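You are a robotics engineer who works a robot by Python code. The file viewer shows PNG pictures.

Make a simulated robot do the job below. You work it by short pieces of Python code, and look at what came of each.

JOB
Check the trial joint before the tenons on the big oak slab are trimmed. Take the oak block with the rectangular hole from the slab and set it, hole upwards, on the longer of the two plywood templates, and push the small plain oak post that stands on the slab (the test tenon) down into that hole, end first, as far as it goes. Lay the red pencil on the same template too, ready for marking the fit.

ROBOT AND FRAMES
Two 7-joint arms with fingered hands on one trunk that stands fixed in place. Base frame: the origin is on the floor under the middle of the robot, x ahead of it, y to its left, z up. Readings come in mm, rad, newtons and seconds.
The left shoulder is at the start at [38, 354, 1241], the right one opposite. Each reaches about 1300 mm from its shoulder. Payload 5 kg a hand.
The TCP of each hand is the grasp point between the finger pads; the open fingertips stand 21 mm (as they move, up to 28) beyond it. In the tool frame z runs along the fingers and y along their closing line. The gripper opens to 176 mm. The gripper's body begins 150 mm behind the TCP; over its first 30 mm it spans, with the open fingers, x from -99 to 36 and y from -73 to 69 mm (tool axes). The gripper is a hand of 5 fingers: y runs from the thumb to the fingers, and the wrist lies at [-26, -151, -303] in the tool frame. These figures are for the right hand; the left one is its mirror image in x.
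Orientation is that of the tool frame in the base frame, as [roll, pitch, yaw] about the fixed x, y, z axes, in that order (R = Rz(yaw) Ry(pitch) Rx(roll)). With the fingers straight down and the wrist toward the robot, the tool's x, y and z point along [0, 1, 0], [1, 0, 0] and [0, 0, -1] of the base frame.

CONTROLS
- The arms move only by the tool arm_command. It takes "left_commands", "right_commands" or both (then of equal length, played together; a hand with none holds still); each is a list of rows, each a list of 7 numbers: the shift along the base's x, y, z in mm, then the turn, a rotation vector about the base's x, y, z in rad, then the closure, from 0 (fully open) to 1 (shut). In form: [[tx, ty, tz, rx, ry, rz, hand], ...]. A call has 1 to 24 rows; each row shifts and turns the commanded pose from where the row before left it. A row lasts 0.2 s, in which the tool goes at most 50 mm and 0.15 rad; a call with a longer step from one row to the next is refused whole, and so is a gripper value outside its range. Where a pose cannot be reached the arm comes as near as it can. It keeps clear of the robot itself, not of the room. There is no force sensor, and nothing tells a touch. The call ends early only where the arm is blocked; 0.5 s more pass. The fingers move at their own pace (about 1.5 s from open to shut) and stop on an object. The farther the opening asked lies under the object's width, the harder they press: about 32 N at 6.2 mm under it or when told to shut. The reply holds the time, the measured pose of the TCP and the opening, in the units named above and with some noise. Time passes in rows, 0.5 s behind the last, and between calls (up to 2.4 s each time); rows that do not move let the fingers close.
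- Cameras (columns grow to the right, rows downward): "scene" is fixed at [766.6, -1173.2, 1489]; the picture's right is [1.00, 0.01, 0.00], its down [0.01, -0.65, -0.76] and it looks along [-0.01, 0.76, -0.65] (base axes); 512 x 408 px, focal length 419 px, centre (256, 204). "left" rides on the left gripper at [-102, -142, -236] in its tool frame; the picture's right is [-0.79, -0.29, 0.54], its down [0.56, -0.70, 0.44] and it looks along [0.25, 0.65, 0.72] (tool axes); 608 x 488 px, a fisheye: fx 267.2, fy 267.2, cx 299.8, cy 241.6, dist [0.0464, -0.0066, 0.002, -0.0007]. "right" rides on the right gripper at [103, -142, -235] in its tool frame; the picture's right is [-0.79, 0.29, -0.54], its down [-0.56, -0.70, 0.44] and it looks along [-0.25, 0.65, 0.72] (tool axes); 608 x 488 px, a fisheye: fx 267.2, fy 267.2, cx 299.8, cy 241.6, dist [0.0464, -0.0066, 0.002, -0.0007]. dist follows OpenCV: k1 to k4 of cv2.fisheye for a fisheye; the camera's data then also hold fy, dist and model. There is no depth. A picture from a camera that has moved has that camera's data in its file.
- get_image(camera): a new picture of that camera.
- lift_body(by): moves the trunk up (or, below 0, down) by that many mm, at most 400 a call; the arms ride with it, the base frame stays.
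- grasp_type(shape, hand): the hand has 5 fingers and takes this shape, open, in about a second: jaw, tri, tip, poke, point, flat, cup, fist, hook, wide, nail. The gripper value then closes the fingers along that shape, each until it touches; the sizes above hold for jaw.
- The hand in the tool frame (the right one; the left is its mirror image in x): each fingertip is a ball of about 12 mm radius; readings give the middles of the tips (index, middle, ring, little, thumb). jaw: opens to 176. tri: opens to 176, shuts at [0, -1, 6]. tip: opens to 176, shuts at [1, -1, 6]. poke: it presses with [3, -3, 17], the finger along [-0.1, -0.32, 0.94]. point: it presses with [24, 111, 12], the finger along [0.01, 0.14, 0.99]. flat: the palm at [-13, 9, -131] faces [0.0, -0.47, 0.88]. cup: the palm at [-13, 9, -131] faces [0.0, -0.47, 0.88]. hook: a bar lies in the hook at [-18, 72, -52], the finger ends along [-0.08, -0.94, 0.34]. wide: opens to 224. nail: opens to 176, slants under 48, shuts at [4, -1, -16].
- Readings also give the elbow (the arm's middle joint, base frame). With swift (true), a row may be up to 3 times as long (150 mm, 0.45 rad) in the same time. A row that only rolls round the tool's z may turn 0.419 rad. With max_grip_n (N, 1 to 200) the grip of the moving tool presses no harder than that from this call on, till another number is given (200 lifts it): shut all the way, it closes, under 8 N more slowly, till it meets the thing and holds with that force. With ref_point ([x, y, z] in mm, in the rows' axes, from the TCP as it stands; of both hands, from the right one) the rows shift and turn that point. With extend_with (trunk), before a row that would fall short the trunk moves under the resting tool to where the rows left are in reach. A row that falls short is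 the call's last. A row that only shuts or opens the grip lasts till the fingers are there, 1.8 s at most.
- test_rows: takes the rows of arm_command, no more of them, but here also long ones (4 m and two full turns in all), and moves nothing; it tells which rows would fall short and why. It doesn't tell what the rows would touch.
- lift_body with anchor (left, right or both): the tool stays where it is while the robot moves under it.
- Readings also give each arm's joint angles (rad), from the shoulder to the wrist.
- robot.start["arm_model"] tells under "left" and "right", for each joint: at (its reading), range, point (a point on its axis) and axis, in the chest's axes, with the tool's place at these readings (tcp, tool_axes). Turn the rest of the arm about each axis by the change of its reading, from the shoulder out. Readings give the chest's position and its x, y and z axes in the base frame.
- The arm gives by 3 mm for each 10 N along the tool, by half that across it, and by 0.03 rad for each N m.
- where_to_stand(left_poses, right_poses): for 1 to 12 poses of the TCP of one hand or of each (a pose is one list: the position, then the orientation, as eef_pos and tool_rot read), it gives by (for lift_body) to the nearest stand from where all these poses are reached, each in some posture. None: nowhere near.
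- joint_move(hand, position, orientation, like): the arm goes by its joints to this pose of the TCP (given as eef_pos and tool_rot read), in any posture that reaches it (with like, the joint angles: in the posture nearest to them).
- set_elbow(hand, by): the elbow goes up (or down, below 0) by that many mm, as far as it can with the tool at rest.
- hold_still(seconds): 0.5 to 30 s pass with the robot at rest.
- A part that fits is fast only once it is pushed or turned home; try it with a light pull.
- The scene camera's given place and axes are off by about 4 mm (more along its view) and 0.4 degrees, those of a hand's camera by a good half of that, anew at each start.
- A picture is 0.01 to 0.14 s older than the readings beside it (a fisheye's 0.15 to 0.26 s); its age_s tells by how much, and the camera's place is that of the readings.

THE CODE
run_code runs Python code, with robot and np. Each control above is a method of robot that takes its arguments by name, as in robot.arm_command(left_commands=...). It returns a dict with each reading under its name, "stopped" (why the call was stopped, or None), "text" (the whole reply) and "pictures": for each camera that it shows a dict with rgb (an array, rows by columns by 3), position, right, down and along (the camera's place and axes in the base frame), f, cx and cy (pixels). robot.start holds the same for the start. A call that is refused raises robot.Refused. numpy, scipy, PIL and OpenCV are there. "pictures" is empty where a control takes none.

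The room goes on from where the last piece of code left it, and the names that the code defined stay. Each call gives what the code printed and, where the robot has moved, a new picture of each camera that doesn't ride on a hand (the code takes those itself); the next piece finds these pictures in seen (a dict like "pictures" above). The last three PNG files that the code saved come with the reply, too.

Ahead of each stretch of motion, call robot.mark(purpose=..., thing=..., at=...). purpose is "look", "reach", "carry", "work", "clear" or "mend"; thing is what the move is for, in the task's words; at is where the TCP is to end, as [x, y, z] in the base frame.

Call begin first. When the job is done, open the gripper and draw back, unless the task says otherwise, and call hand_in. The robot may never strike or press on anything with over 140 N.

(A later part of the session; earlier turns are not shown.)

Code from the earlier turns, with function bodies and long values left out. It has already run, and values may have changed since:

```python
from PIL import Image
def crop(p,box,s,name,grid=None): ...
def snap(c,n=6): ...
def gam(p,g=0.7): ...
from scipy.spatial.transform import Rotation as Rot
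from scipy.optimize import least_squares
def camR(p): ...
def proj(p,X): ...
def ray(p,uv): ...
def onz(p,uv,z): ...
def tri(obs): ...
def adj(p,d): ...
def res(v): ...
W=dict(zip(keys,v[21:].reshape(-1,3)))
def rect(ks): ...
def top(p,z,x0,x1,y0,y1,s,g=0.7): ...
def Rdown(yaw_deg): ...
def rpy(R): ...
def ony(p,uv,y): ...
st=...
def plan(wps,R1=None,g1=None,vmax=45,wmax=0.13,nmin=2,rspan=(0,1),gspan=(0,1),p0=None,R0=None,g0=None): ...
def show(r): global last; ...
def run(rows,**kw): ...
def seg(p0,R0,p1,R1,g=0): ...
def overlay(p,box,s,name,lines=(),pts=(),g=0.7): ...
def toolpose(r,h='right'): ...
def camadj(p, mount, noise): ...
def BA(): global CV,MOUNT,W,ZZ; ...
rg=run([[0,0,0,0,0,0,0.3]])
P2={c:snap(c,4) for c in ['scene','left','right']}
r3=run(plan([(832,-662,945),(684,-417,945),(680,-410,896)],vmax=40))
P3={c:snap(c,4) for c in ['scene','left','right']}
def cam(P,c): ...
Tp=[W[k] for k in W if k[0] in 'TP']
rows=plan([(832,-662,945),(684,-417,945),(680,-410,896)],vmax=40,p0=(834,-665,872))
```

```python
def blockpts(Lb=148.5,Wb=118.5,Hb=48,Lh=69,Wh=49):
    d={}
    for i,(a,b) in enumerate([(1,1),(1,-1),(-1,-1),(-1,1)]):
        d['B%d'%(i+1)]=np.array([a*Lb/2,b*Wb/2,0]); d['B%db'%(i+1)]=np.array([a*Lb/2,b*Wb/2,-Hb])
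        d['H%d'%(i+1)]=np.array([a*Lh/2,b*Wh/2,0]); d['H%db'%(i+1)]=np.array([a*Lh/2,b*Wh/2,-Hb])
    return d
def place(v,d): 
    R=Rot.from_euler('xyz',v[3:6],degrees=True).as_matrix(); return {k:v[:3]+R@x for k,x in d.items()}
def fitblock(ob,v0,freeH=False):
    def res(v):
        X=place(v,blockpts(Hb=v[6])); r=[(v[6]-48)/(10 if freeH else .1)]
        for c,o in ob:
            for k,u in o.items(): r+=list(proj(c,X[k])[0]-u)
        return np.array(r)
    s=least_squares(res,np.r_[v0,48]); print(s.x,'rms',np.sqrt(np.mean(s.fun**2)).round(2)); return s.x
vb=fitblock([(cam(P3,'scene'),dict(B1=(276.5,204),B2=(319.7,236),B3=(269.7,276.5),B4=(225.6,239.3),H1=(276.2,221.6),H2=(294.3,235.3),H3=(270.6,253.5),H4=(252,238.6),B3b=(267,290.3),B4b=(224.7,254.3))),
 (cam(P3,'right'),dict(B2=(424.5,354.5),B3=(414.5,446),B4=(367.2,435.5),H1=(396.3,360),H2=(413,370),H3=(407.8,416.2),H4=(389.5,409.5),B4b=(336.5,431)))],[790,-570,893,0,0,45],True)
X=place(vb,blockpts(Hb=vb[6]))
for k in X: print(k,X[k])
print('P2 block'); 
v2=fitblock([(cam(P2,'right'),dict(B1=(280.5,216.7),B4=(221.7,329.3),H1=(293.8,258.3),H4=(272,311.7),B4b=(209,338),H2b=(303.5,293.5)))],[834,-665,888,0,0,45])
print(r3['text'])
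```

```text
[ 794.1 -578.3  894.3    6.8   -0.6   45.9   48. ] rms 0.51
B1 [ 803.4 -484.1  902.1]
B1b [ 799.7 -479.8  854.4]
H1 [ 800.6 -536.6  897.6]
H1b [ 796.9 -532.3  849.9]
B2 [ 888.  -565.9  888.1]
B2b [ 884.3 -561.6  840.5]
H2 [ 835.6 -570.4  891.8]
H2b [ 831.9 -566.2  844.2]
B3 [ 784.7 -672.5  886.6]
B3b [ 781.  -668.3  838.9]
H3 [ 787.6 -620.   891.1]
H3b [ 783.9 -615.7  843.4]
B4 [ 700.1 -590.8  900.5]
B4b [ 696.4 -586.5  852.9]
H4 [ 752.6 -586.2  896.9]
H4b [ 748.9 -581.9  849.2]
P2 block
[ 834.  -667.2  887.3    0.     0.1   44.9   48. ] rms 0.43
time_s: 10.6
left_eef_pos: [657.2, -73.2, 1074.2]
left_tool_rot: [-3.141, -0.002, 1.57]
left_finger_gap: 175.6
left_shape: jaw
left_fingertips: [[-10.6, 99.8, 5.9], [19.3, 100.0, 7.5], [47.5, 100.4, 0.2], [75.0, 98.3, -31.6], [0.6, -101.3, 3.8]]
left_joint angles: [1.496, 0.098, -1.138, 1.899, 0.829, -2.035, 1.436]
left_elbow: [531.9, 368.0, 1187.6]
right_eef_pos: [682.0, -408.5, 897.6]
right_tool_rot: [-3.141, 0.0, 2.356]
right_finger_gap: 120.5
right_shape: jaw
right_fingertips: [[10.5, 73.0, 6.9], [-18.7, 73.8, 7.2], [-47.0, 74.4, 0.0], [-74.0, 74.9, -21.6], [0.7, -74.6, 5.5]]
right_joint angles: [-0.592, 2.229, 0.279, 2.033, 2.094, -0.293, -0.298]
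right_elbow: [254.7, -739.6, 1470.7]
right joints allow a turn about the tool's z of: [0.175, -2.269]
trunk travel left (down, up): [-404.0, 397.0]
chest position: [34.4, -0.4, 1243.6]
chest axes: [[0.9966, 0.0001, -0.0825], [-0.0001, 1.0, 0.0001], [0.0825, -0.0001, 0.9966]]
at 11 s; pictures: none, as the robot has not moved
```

```python
def handspheres(gap):
    t=gap/2+12.5; out=[]
    for x,z,bul in [(11,7,0),(-19,7,1),(-48,0,.5),(-75,-26,0)]:
        out+= [(x,t,z,12),(x,t+bul*14,z-30,13),(x,(t+100)/2+bul*14-10*(1-bul),z-75,14),(x,62,-135,16)]
    out+=[(0,-t,5,13),(0,-t+2,-20,15),(0,-(t+100)/2+15,-80,18),(0,-65,-130,28)]
    return np.array(out)
def boxdist(p,c,R,h):
    q=np.abs((p-c)@R)-h; return np.linalg.norm(np.maximum(q,0),axis=-1)+np.minimum(q.max(-1),0)
Rz=lambda a:Rot.from_euler('z',a,degrees=True).as_matrix()
Rb=Rot.from_euler('xyz',[6.6,-0.3,45.9],degrees=True).as_matrix(); cb=vb[:3].copy()
boxes={'post':(np.array([941.2,-539.1,897.5]),Rz(-32.8),np.array([32.7,22.6,58.5])),'block':(cb+Rb@[0,0,-24],Rb,np.array([74.3,59.3,24])),'templ':(np.array([715,-375,845]),Rz(45),np.array([365,150,6])),
 'router':(np.array([1030,-820,925]),Rz(-12),np.array([165,130,90]))}
def check(rows,names=None,p=None,R=None):
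    p=st['p'].copy() if p is None else np.array(p,float); R=st['R'].copy() if R is None else R; best={}
    for i,w in enumerate(rows):
        for j in range(3):
            p=p+w[:3]/3; R=Rot.from_rotvec(w[3:6]/3).as_matrix()@R; H=handspheres(176*(1-w[6])); Q=p+H[:,:3]@R.T
            for n,b in boxes.items():
                if names and n not in names: continue
                d=(boxdist(Q,*b)-H[:,3]).min()
                if d<best.get(n,(1e9,))[0]: best[n]=(round(float(d),1),i)
    print(len(rows),'rows; clearance',best)
Rg=Rb@np.diag([1,-1,-1.]); pg=cb+Rb@[8,0,-20]; ph=pg+Rb@[0,0,62]
st['p']=np.array([681.5,-409,897])
rows=plan([(690,-422,975),(780,-555,985),ph],Rg,g1=0.1,rspan=(0.03,.85),gspan=(0,.6),wmax=0.145)
check(rows); print(pg,ph); print(robot.test_rows(right_commands=rows.tolist()[:24])['text'])
```

```text
22 rows; clearance {'post': (53.8, 13), 'block': (35.7, 21), 'templ': (28.2, 0), 'router': (5.0, 21)}
[ 798.1 -570.9  874.5] [ 803.  -576.1  936.1]
every row is in reach
right fingertips at the last pose, as now bent (base frame): [[861.0, -619.0, 920.0], [841.0, -641.0, 919.0], [822.0, -663.0, 926.0], [806.0, -684.0, 948.0], [748.0, -524.0, 938.0]]
at 11 s; pictures: scene
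```

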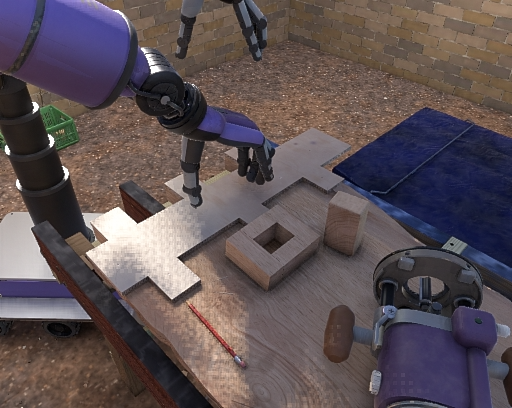

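```python
robot.mark(purpose="mend",thing="oak block with the rectangular hole",at=pg.round().tolist())
r4=run(rows)
P4={c:snap(c,4) for c in ['scene','left','right']}
def edges(X,pre):
    return [(X[pre+str(i)],X[pre+str(i%4+1)]) for i in (1,2,3,4)]
X=place(vb,blockpts())
overlay(cam(P4,'right'),(100,130,420,420),4,'a.png',lines=edges(X,'B')+edges(X,'H'),pts=Tp)
crop(gam(P4['right']),(0,0,608,488),2,'b.png',20)
```

```text
t 15.8 stopped None pos [803.1, -577.2, 934.9] err [ 0.1 -1.1 -1.2] roterr(mrad) [-0.6 -0.3 -0.1] gap 155.5
  tips [[10.7, 91.2, 7.0], [-19.0, 91.0, 6.6], [-48.8, 92.1, 1.4], [-75.4, 92.1, -29.0], [0.1, -92.8, 5.2]] elbow [314.7, -707.2, 1459.6] q [-0.738, 2.316, 0.508, 1.772, 1.398, -1.023, 1.651]
at 16 s; pictures: scene, a.png, b.png
```

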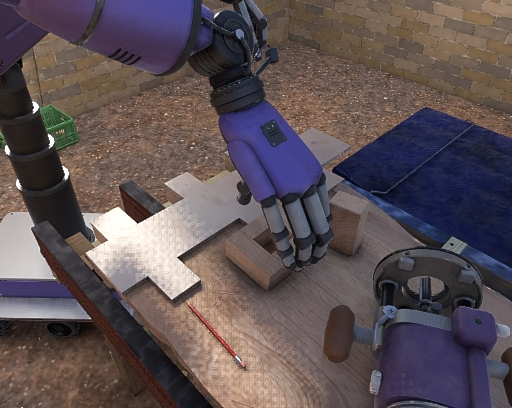

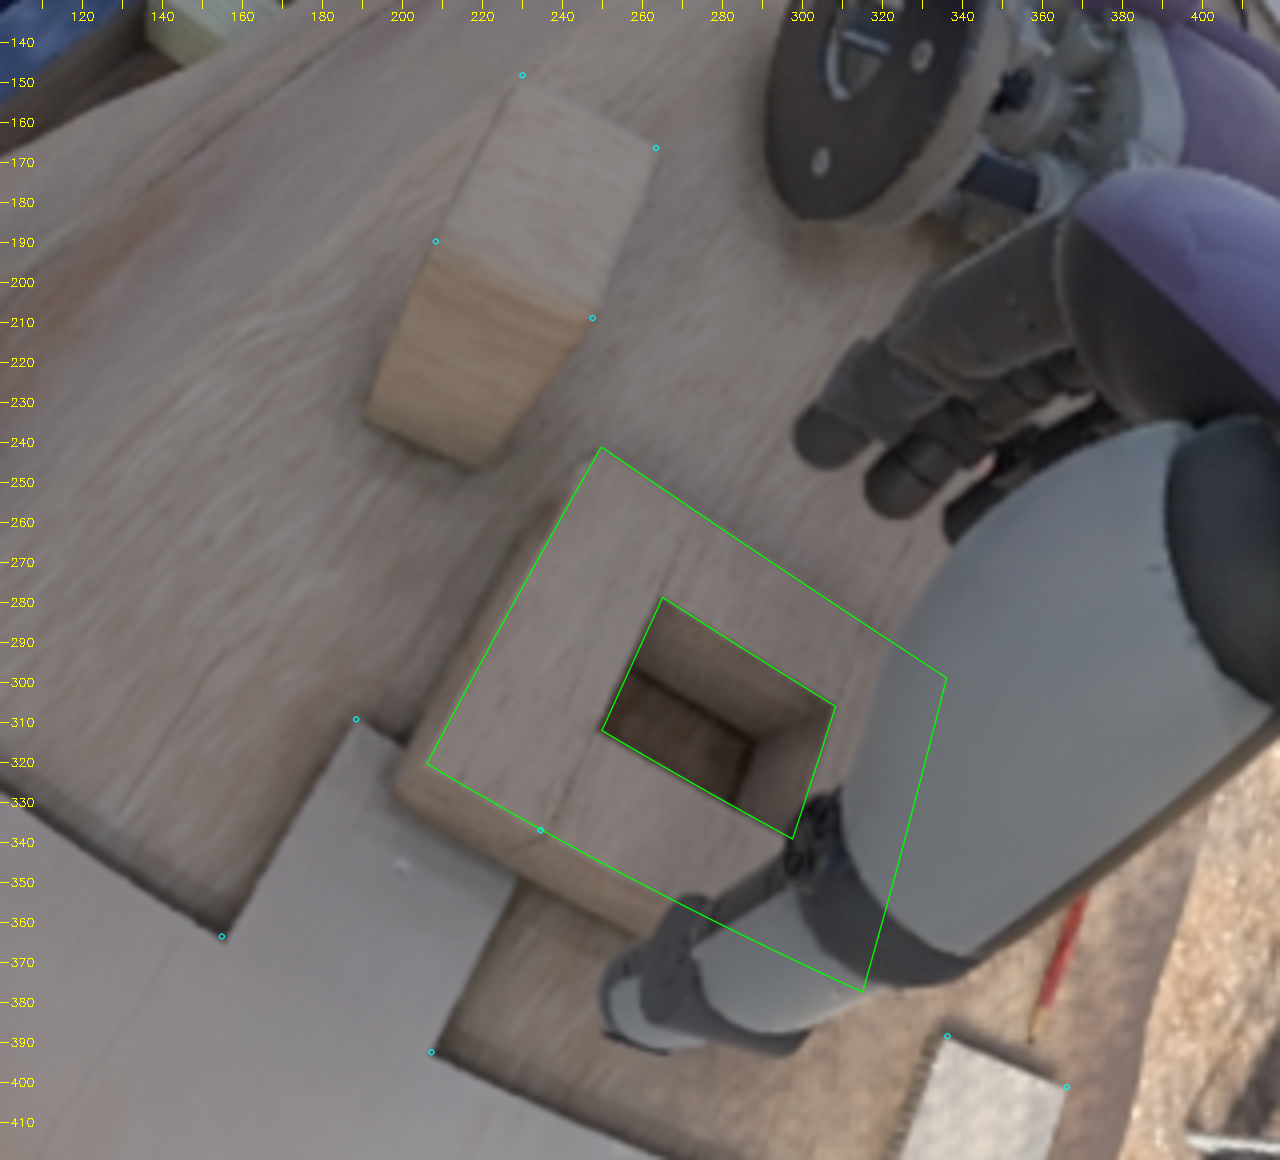

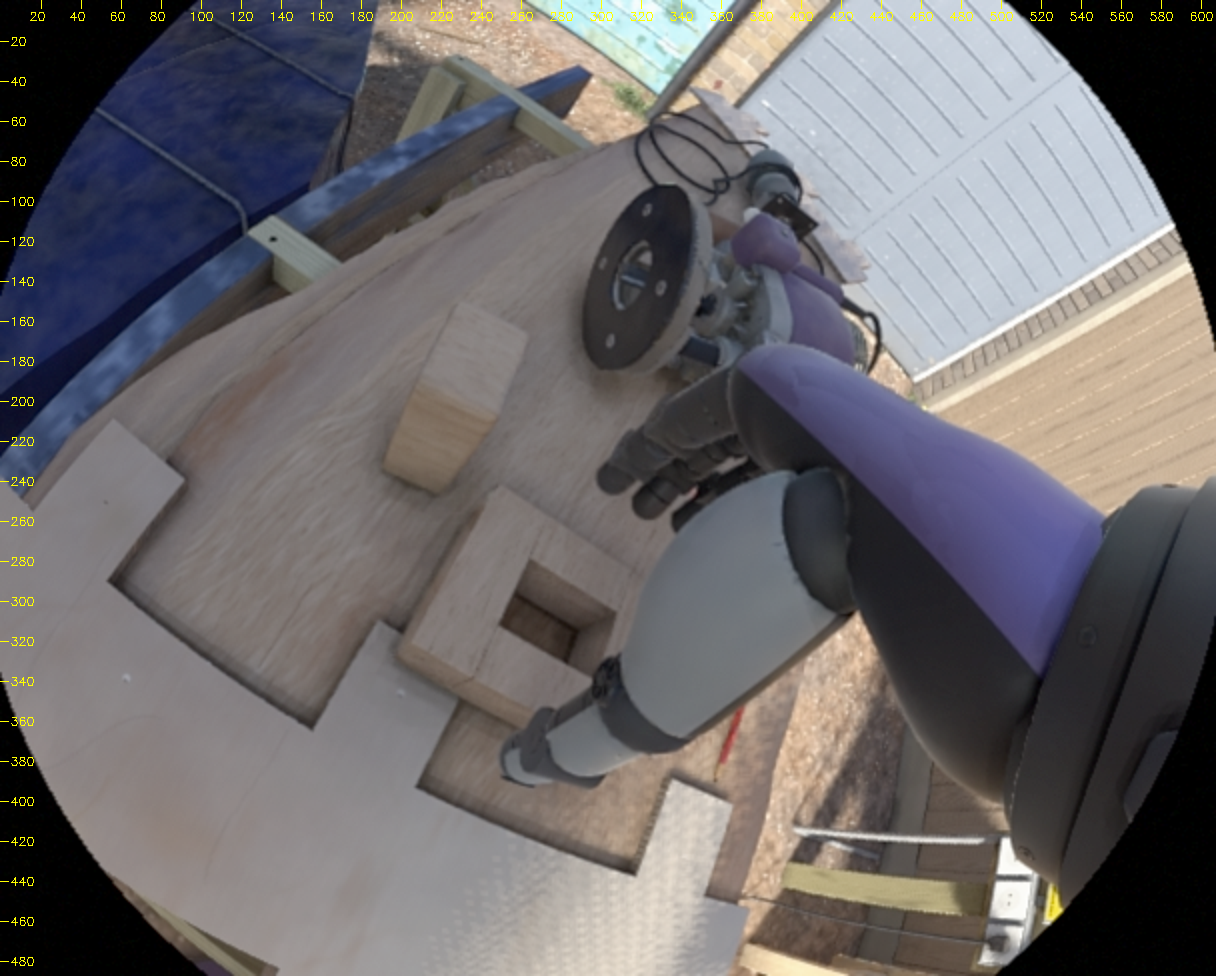

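```python
c4=cam(P4,'right')
crop(gam(P4['right'],.9),(320,25,460,165),8,'a.png',10)
Image.fromarray(top(c4,850,900,2000,-2000,-900,0.9,.9)).save('b.png')
a_,b_=onz(c4,(345,43),850),onz(c4,(423,141),850); print(a_,b_,np.linalg.norm(a_-b_))
print('near template',np.linalg.norm(W['T2']-W['T15']))
```

```text
[ 1733.3 -1220.5   850. ] [ 1208.6 -1359.    850. ] 542.617374694529
near template 727.394486103751
at 16 s; pictures: a.png, b.png
```

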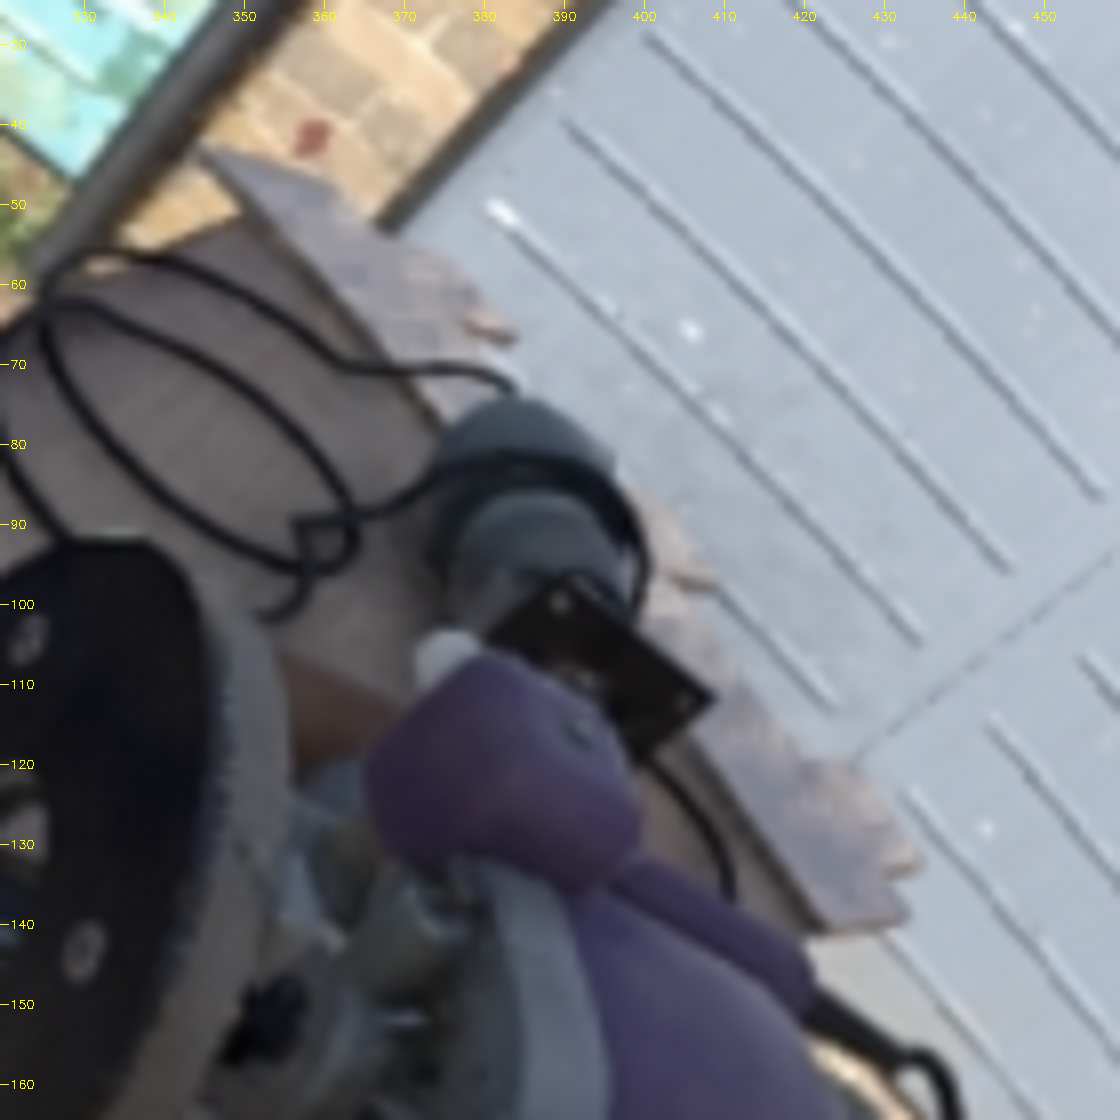

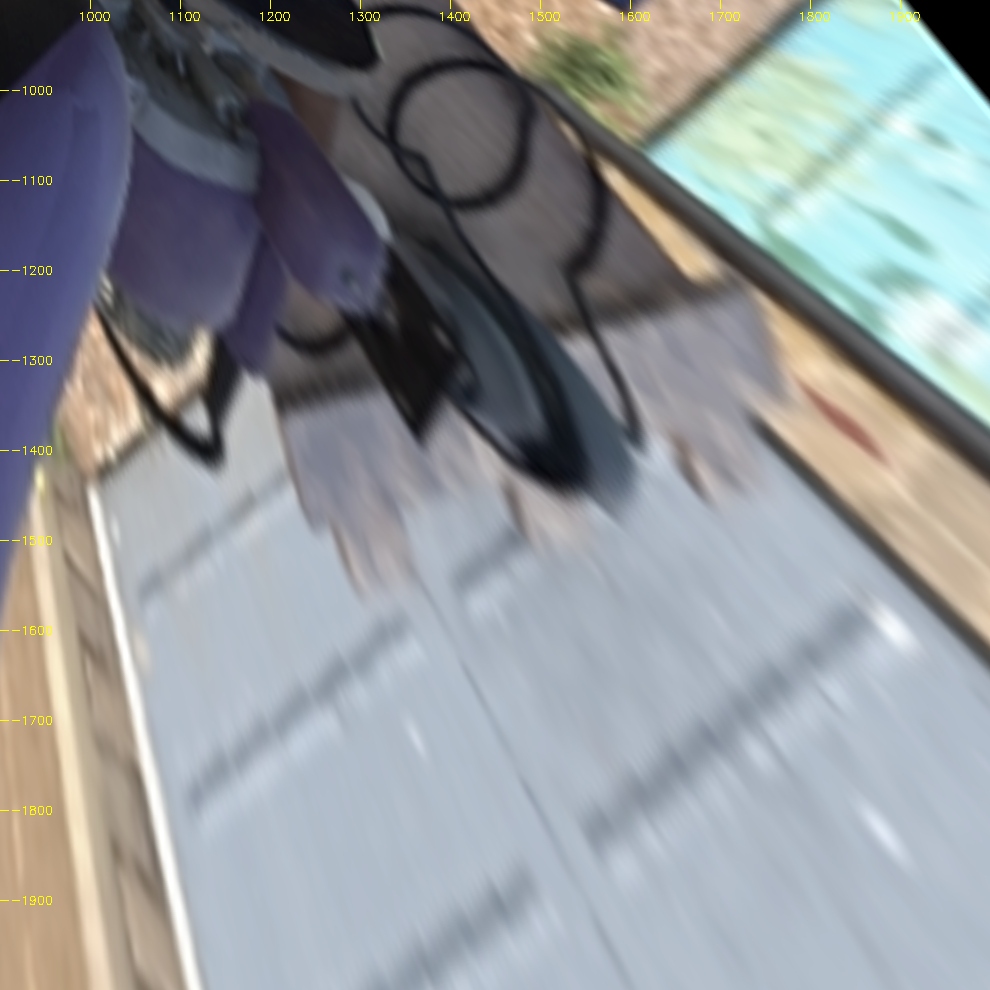

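```python
st['p']=np.array([803.1,-576.7,935.5])
r=run(plan([pg],vmax=25))
r5=run([[0,0,0,0,0,0,1.0]])
P5={c:snap(c,4) for c in ['scene','left','right']}
overlay(cam(P5,'right'),(170,170,400,400),5,'a.png',lines=edges(X,'B')+edges(X,'H'),pts=Tp)
overlay(cam(P5,'scene'),(190,130,380,300),6,'b.png',lines=edges(X,'B')+edges(X,'H'))
overlay(cam(P5,'left'),(440,50,608,210),6,'c.png',lines=edges(X,'B')+edges(X,'H'))
```

```text
t 17.0 stopped None pos [797.4, -571.0, 873.3] err [-0.7 -0.1 -1.2] roterr(mrad) [-0.6 -0.3 -0.1] gap 155.5
  tips [[10.7, 91.2, 7.0], [-19.0, 91.0, 6.6], [-48.8, 92.1, 1.4], [-75.4, 92.1, -29.0], [0.1, -92.8, 5.2]] elbow [335.7, -702.3, 1446.3] q [-0.824, 2.334, 0.49, 1.784, 1.312, -0.965, 1.752]
t 19.2 stopped None pos [797.6, -570.7, 873.4] err [-0.5  0.2 -1.1] roterr(mrad) [-2.   1.1 -0.1] gap 111.4
  tips [[9.6, 70.2, 7.2], [-20.3, 70.2, 6.6], [-48.5, 69.1, 0.2], [-74.1, 69.3, -19.6], [1.7, -70.7, 4.7]] elbow [335.7, -702.3, 1446.3] q [-0.824, 2.334, 0.49, 1.782, 1.314, -0.965, 1.751]
at 19 s; pictures: scene, a.png, b.png, c.png
```

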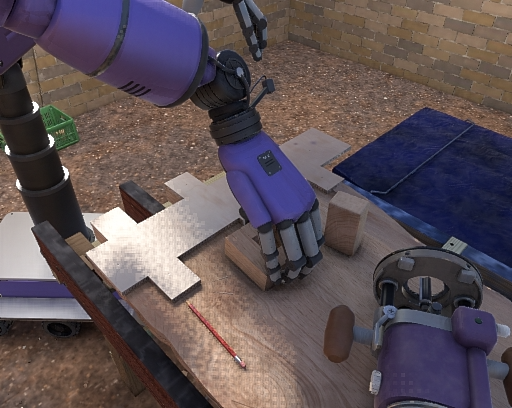

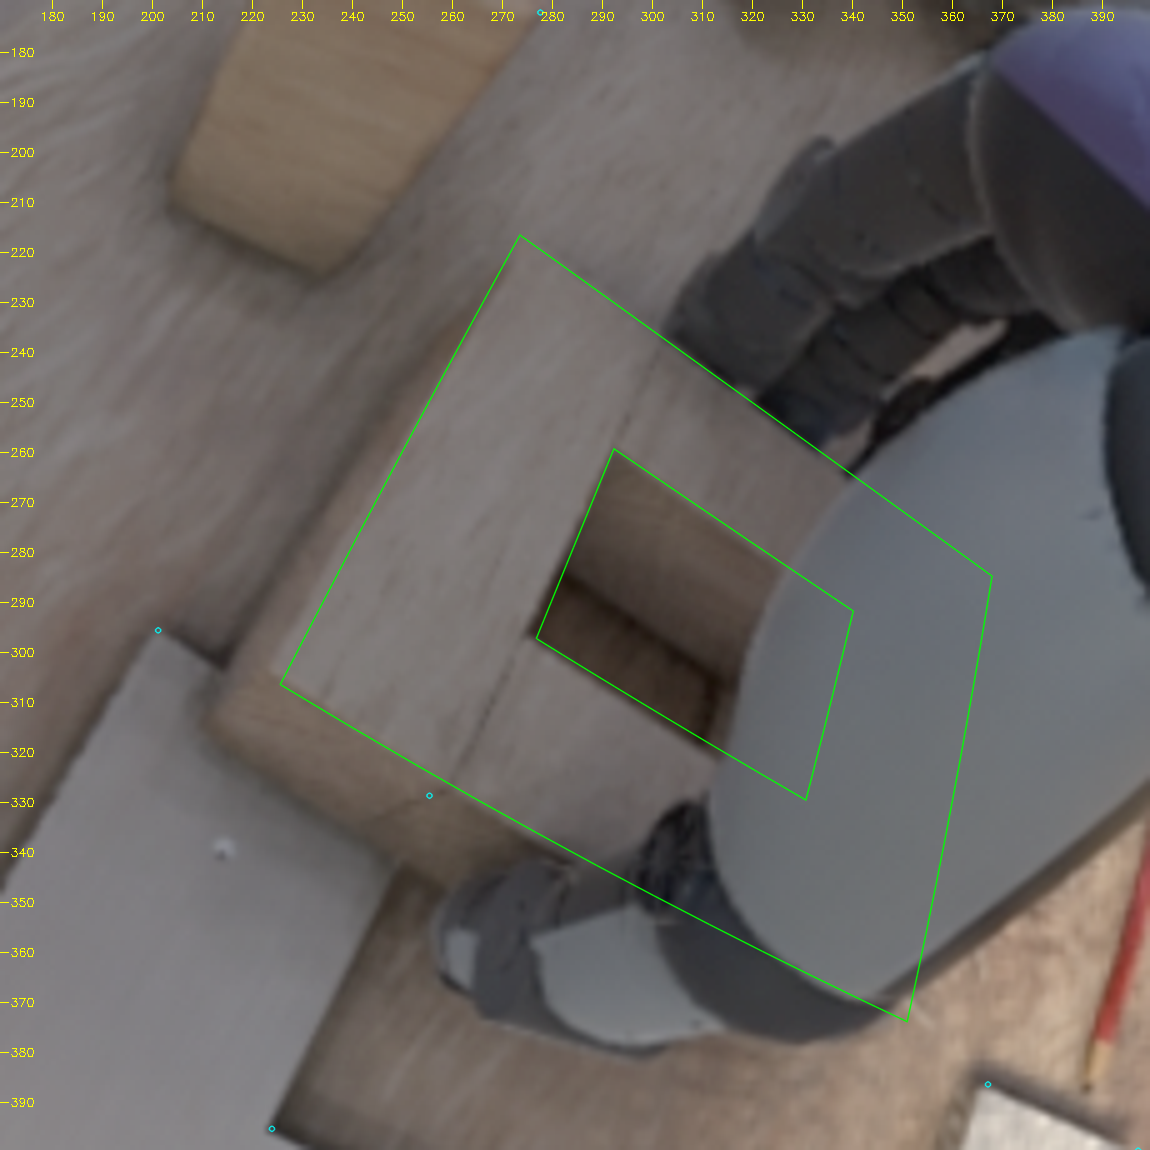

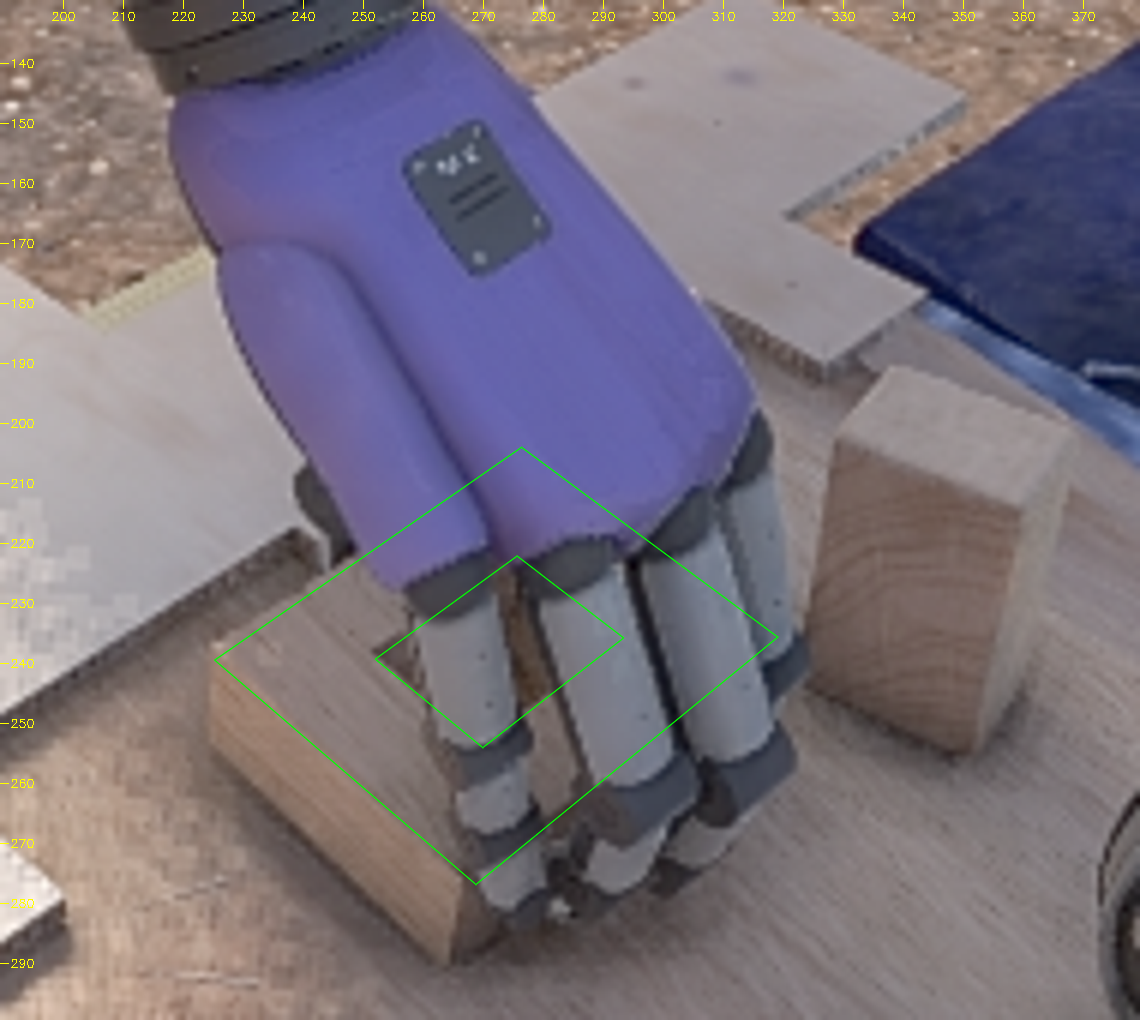

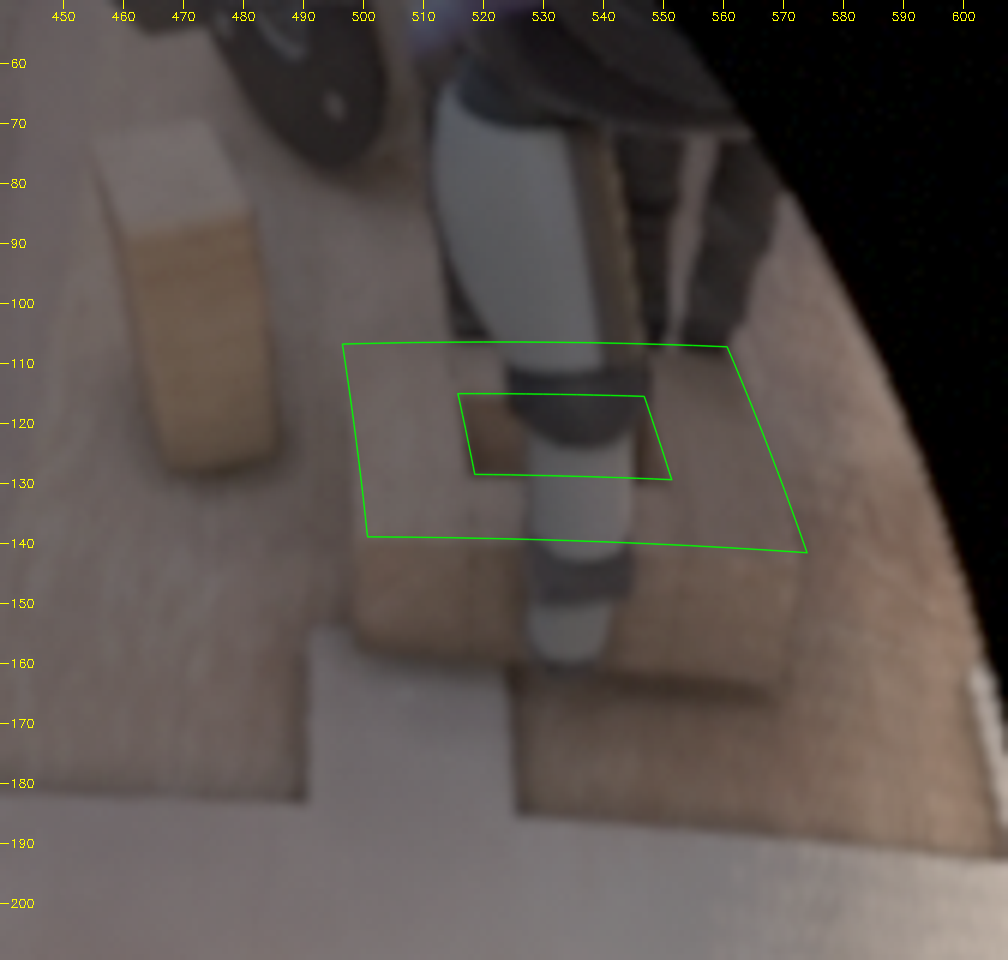

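```python
robot.mark(purpose="carry",thing="oak block with the rectangular hole",at=[686,-405,880])
r6=run(plan([pg+[0,0,28]],Rdown(-45),vmax=8))
P6={c:snap(c,4) for c in ['scene','left','right']}
def inhand(r,p_t,R_t): p,R=toolpose(r); return p+R@p_t,R@R_t
p5,R5=toolpose(r5); bt=R5.T@(cb-p5); bR=R5.T@Rb
def blockX(c,R): return {k:c+R@x for k,x in blockpts().items()}
X6=blockX(*inhand(r6,bt,bR))
overlay(cam(P6,'right'),(170,170,400,400),5,'a.png',lines=edges(X6,'B')+edges(X6,'H'),pts=Tp)
overlay(cam(P6,'scene'),(190,130,380,300),6,'b.png',lines=edges(X6,'B')+edges(X6,'H'))
```

```text
t 21.1 stopped None pos [797.6, -572.1, 902.2] err [-0.5 -1.2 -0.3] roterr(mrad) [-1.1 -4.   1.6] gap 111.3
  tips [[9.6, 70.2, 7.2], [-20.3, 70.2, 6.6], [-48.0, 69.0, 1.5], [-74.1, 69.3, -19.6], [1.7, -70.7, 4.7]] elbow [332.5, -693.6, 1465.5] q [-0.77, 2.354, 0.468, 1.868, 1.183, -1.03, 1.902]
at 21 s; pictures: scene, a.png, b.png
```

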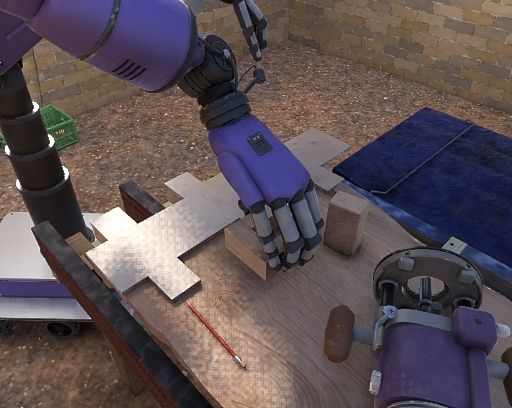

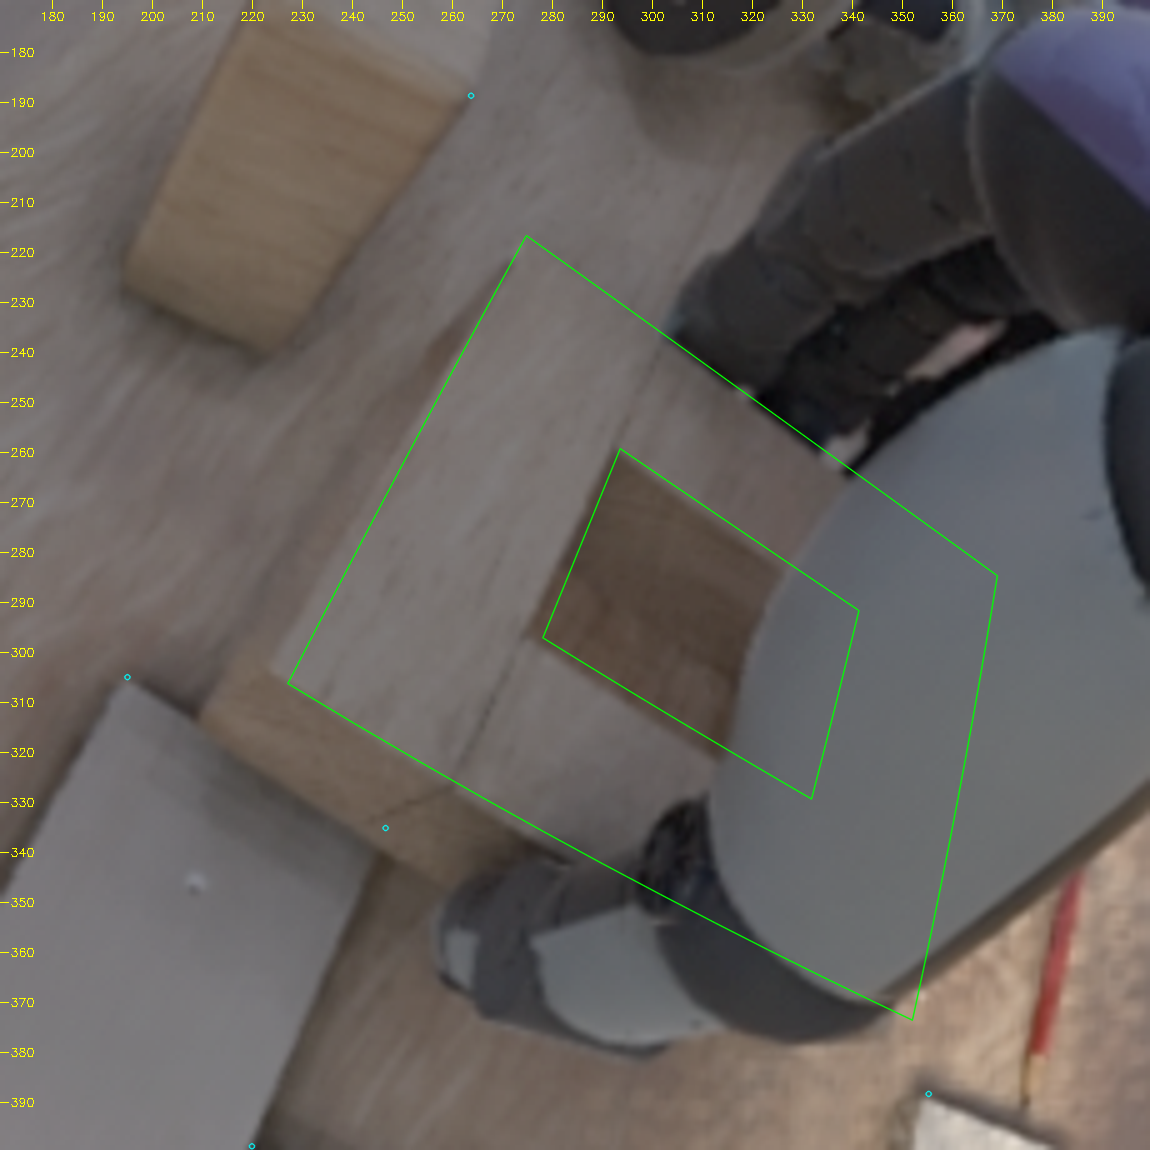

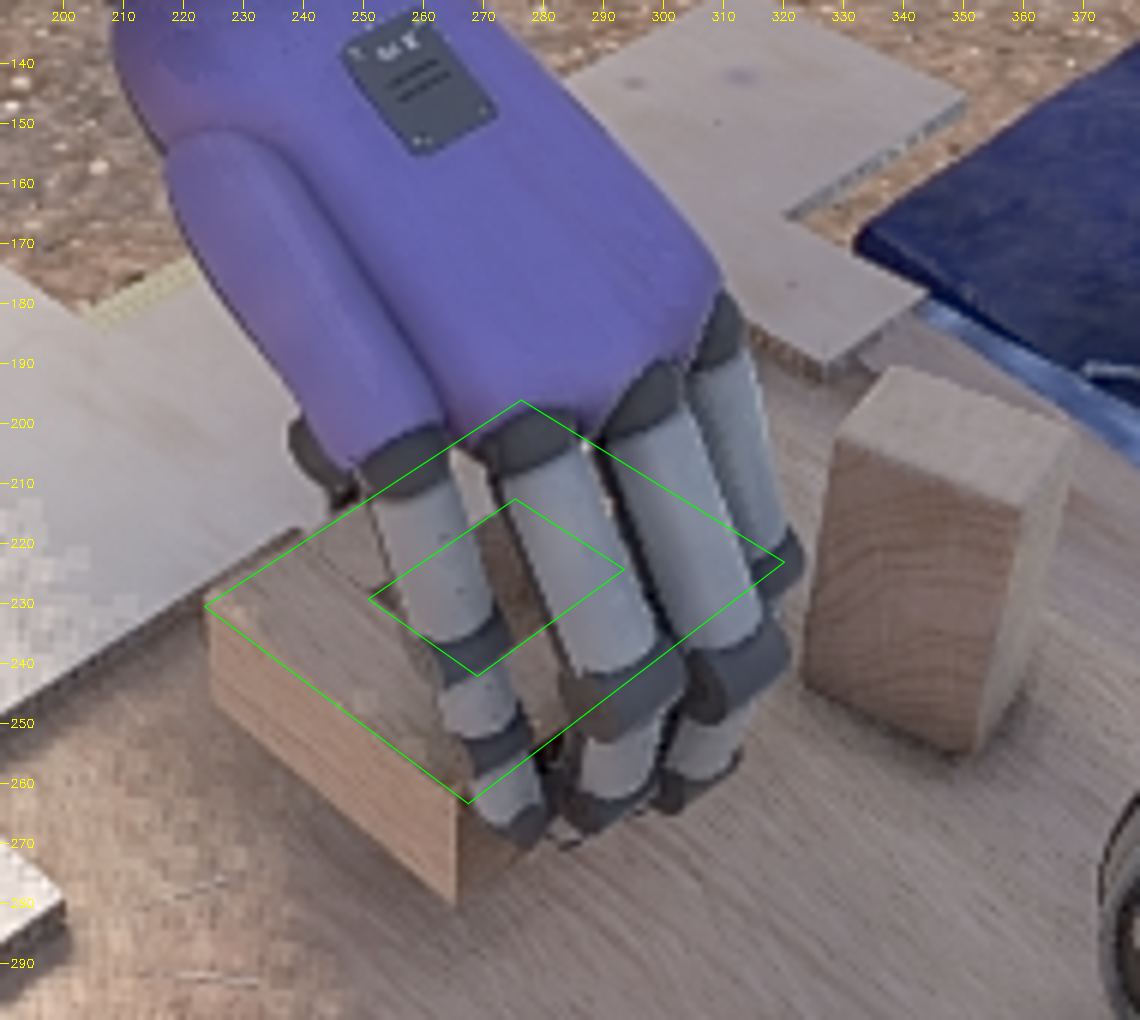

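```python
v6=fitblock([(cam(P6,'right'),dict(H2=(292.3,260),H1=(274.7,297.3),B1=(223.3,304.3),B1b=(209,313.5),B2=(273.5,217))),(cam(P6,'scene'),dict(B4=(223.5,228.7),B3=(265.7,261.5),B3b=(265.3,280.5),B4b=(224.5,245.5)))],[792,-578,922,0,0,45],True)
X6=place(v6,blockpts(Hb=v6[6]))
vert=lambda X,pre:[(X[pre+str(i)],X[pre+str(i)+'b']) for i in (1,2,3,4)]
bot=lambda X,pre:[(X[pre+str(i)+'b'],X[pre+str(i%4+1)+'b']) for i in (1,2,3,4)]
overlay(cam(P6,'left'),(470,70,608,190),8,'c.png',lines=edges(X6,'B')+vert(X6,'B')+bot(X6,'B'))
print([X6['B%db'%i][2].round(1) for i in (1,2,3,4)])
```

```text
[ 792.1 -575.1  921.9   -0.6    0.    43.    46.8] rms 0.6
[np.float64(874.5), np.float64(875.7), np.float64(875.8), np.float64(874.6)]
at 21 s; pictures: c.png
```

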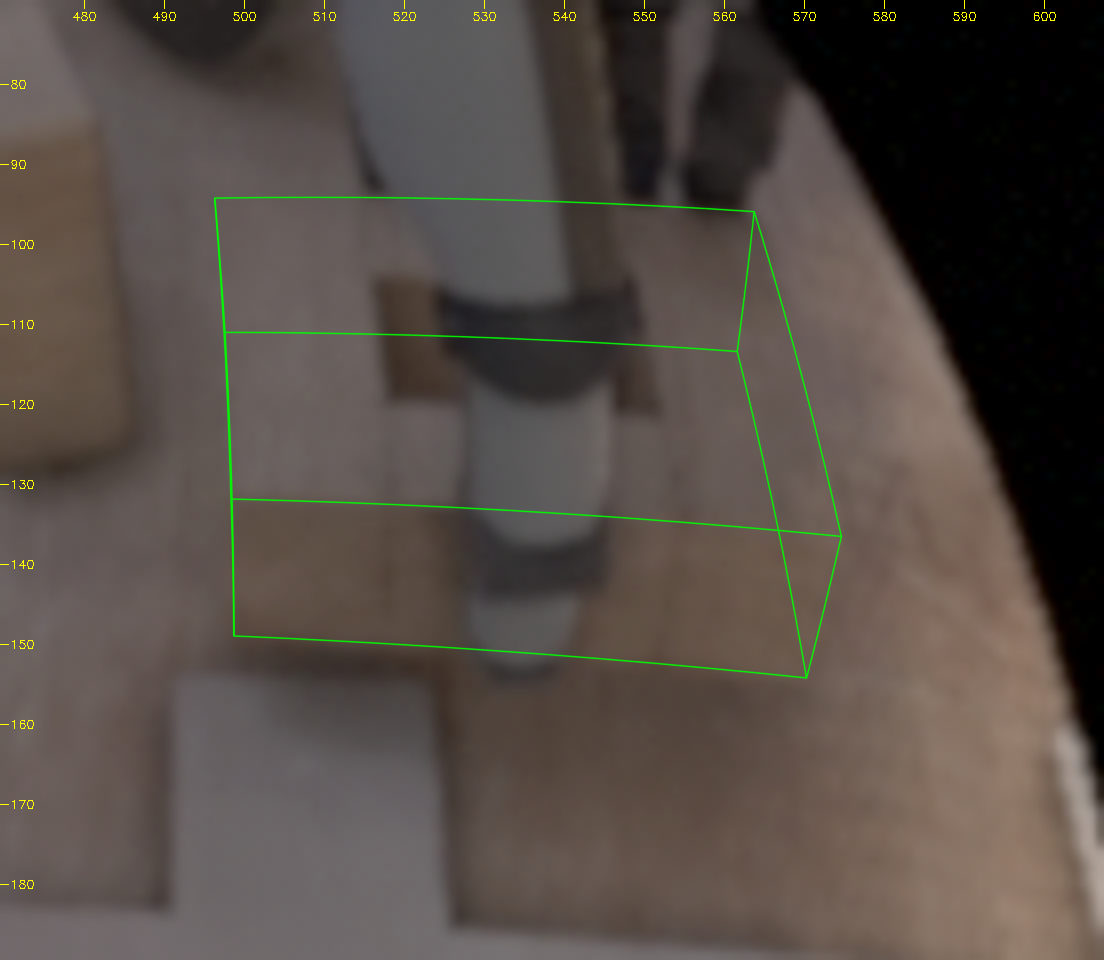

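```python
rows=plan([(790,-560,906),(690,-414,904),(685.3,-406.8,893)],Rdown(-43),vmax=28)
rows2=plan([(685.3,-406.8,877.5)],vmax=5,p0=(685.3,-406.8,893),R0=Rdown(-43))
r7=run(np.vstack([rows,rows2]))
P7={c:snap(c,4) for c in ['scene','left','right']}
p6,R6=toolpose(r6); bt=R6.T@(v6[:3]-p6); bR=R6.T@Rot.from_euler('xyz',v6[3:6],degrees=True).as_matrix()
X7=blockX(*inhand(r7,bt,bR)); print(inhand(r7,bt,bR)[0])
overlay(cam(P7,'right'),(170,170,400,400),5,'a.png',lines=edges(X7,'B')+edges(X7,'H'),pts=Tp)
overlay(cam(P7,'scene'),(150,90,320,240),7,'b.png',lines=edges(X7,'B')+vert(X7,'B'),pts=Tp)
overlay(cam(P7,'left'),(440,120,608,290),6,'c.png',lines=edges(X7,'B')+vert(X7,'B'),pts=Tp)
```

```text
t 24.1 stopped None pos [685.2, -405.3, 879.3] err [-0.1  1.5  1.8] roterr(mrad) [-2.5  0.2 -2.3] gap 111.4
  tips [[9.6, 70.2, 7.2], [-20.3, 70.2, 6.6], [-48.0, 69.0, 1.5], [-74.1, 69.3, -19.6], [-0.3, -69.6, 5.4]] elbow [372.8, -664.6, 1448.9] q [-0.88, 2.424, 0.675, 2.189, 1.101, -1.3, 2.248]
[ 679.9 -408.5  899.1]
at 24 s; pictures: scene, a.png, b.png, c.png
```

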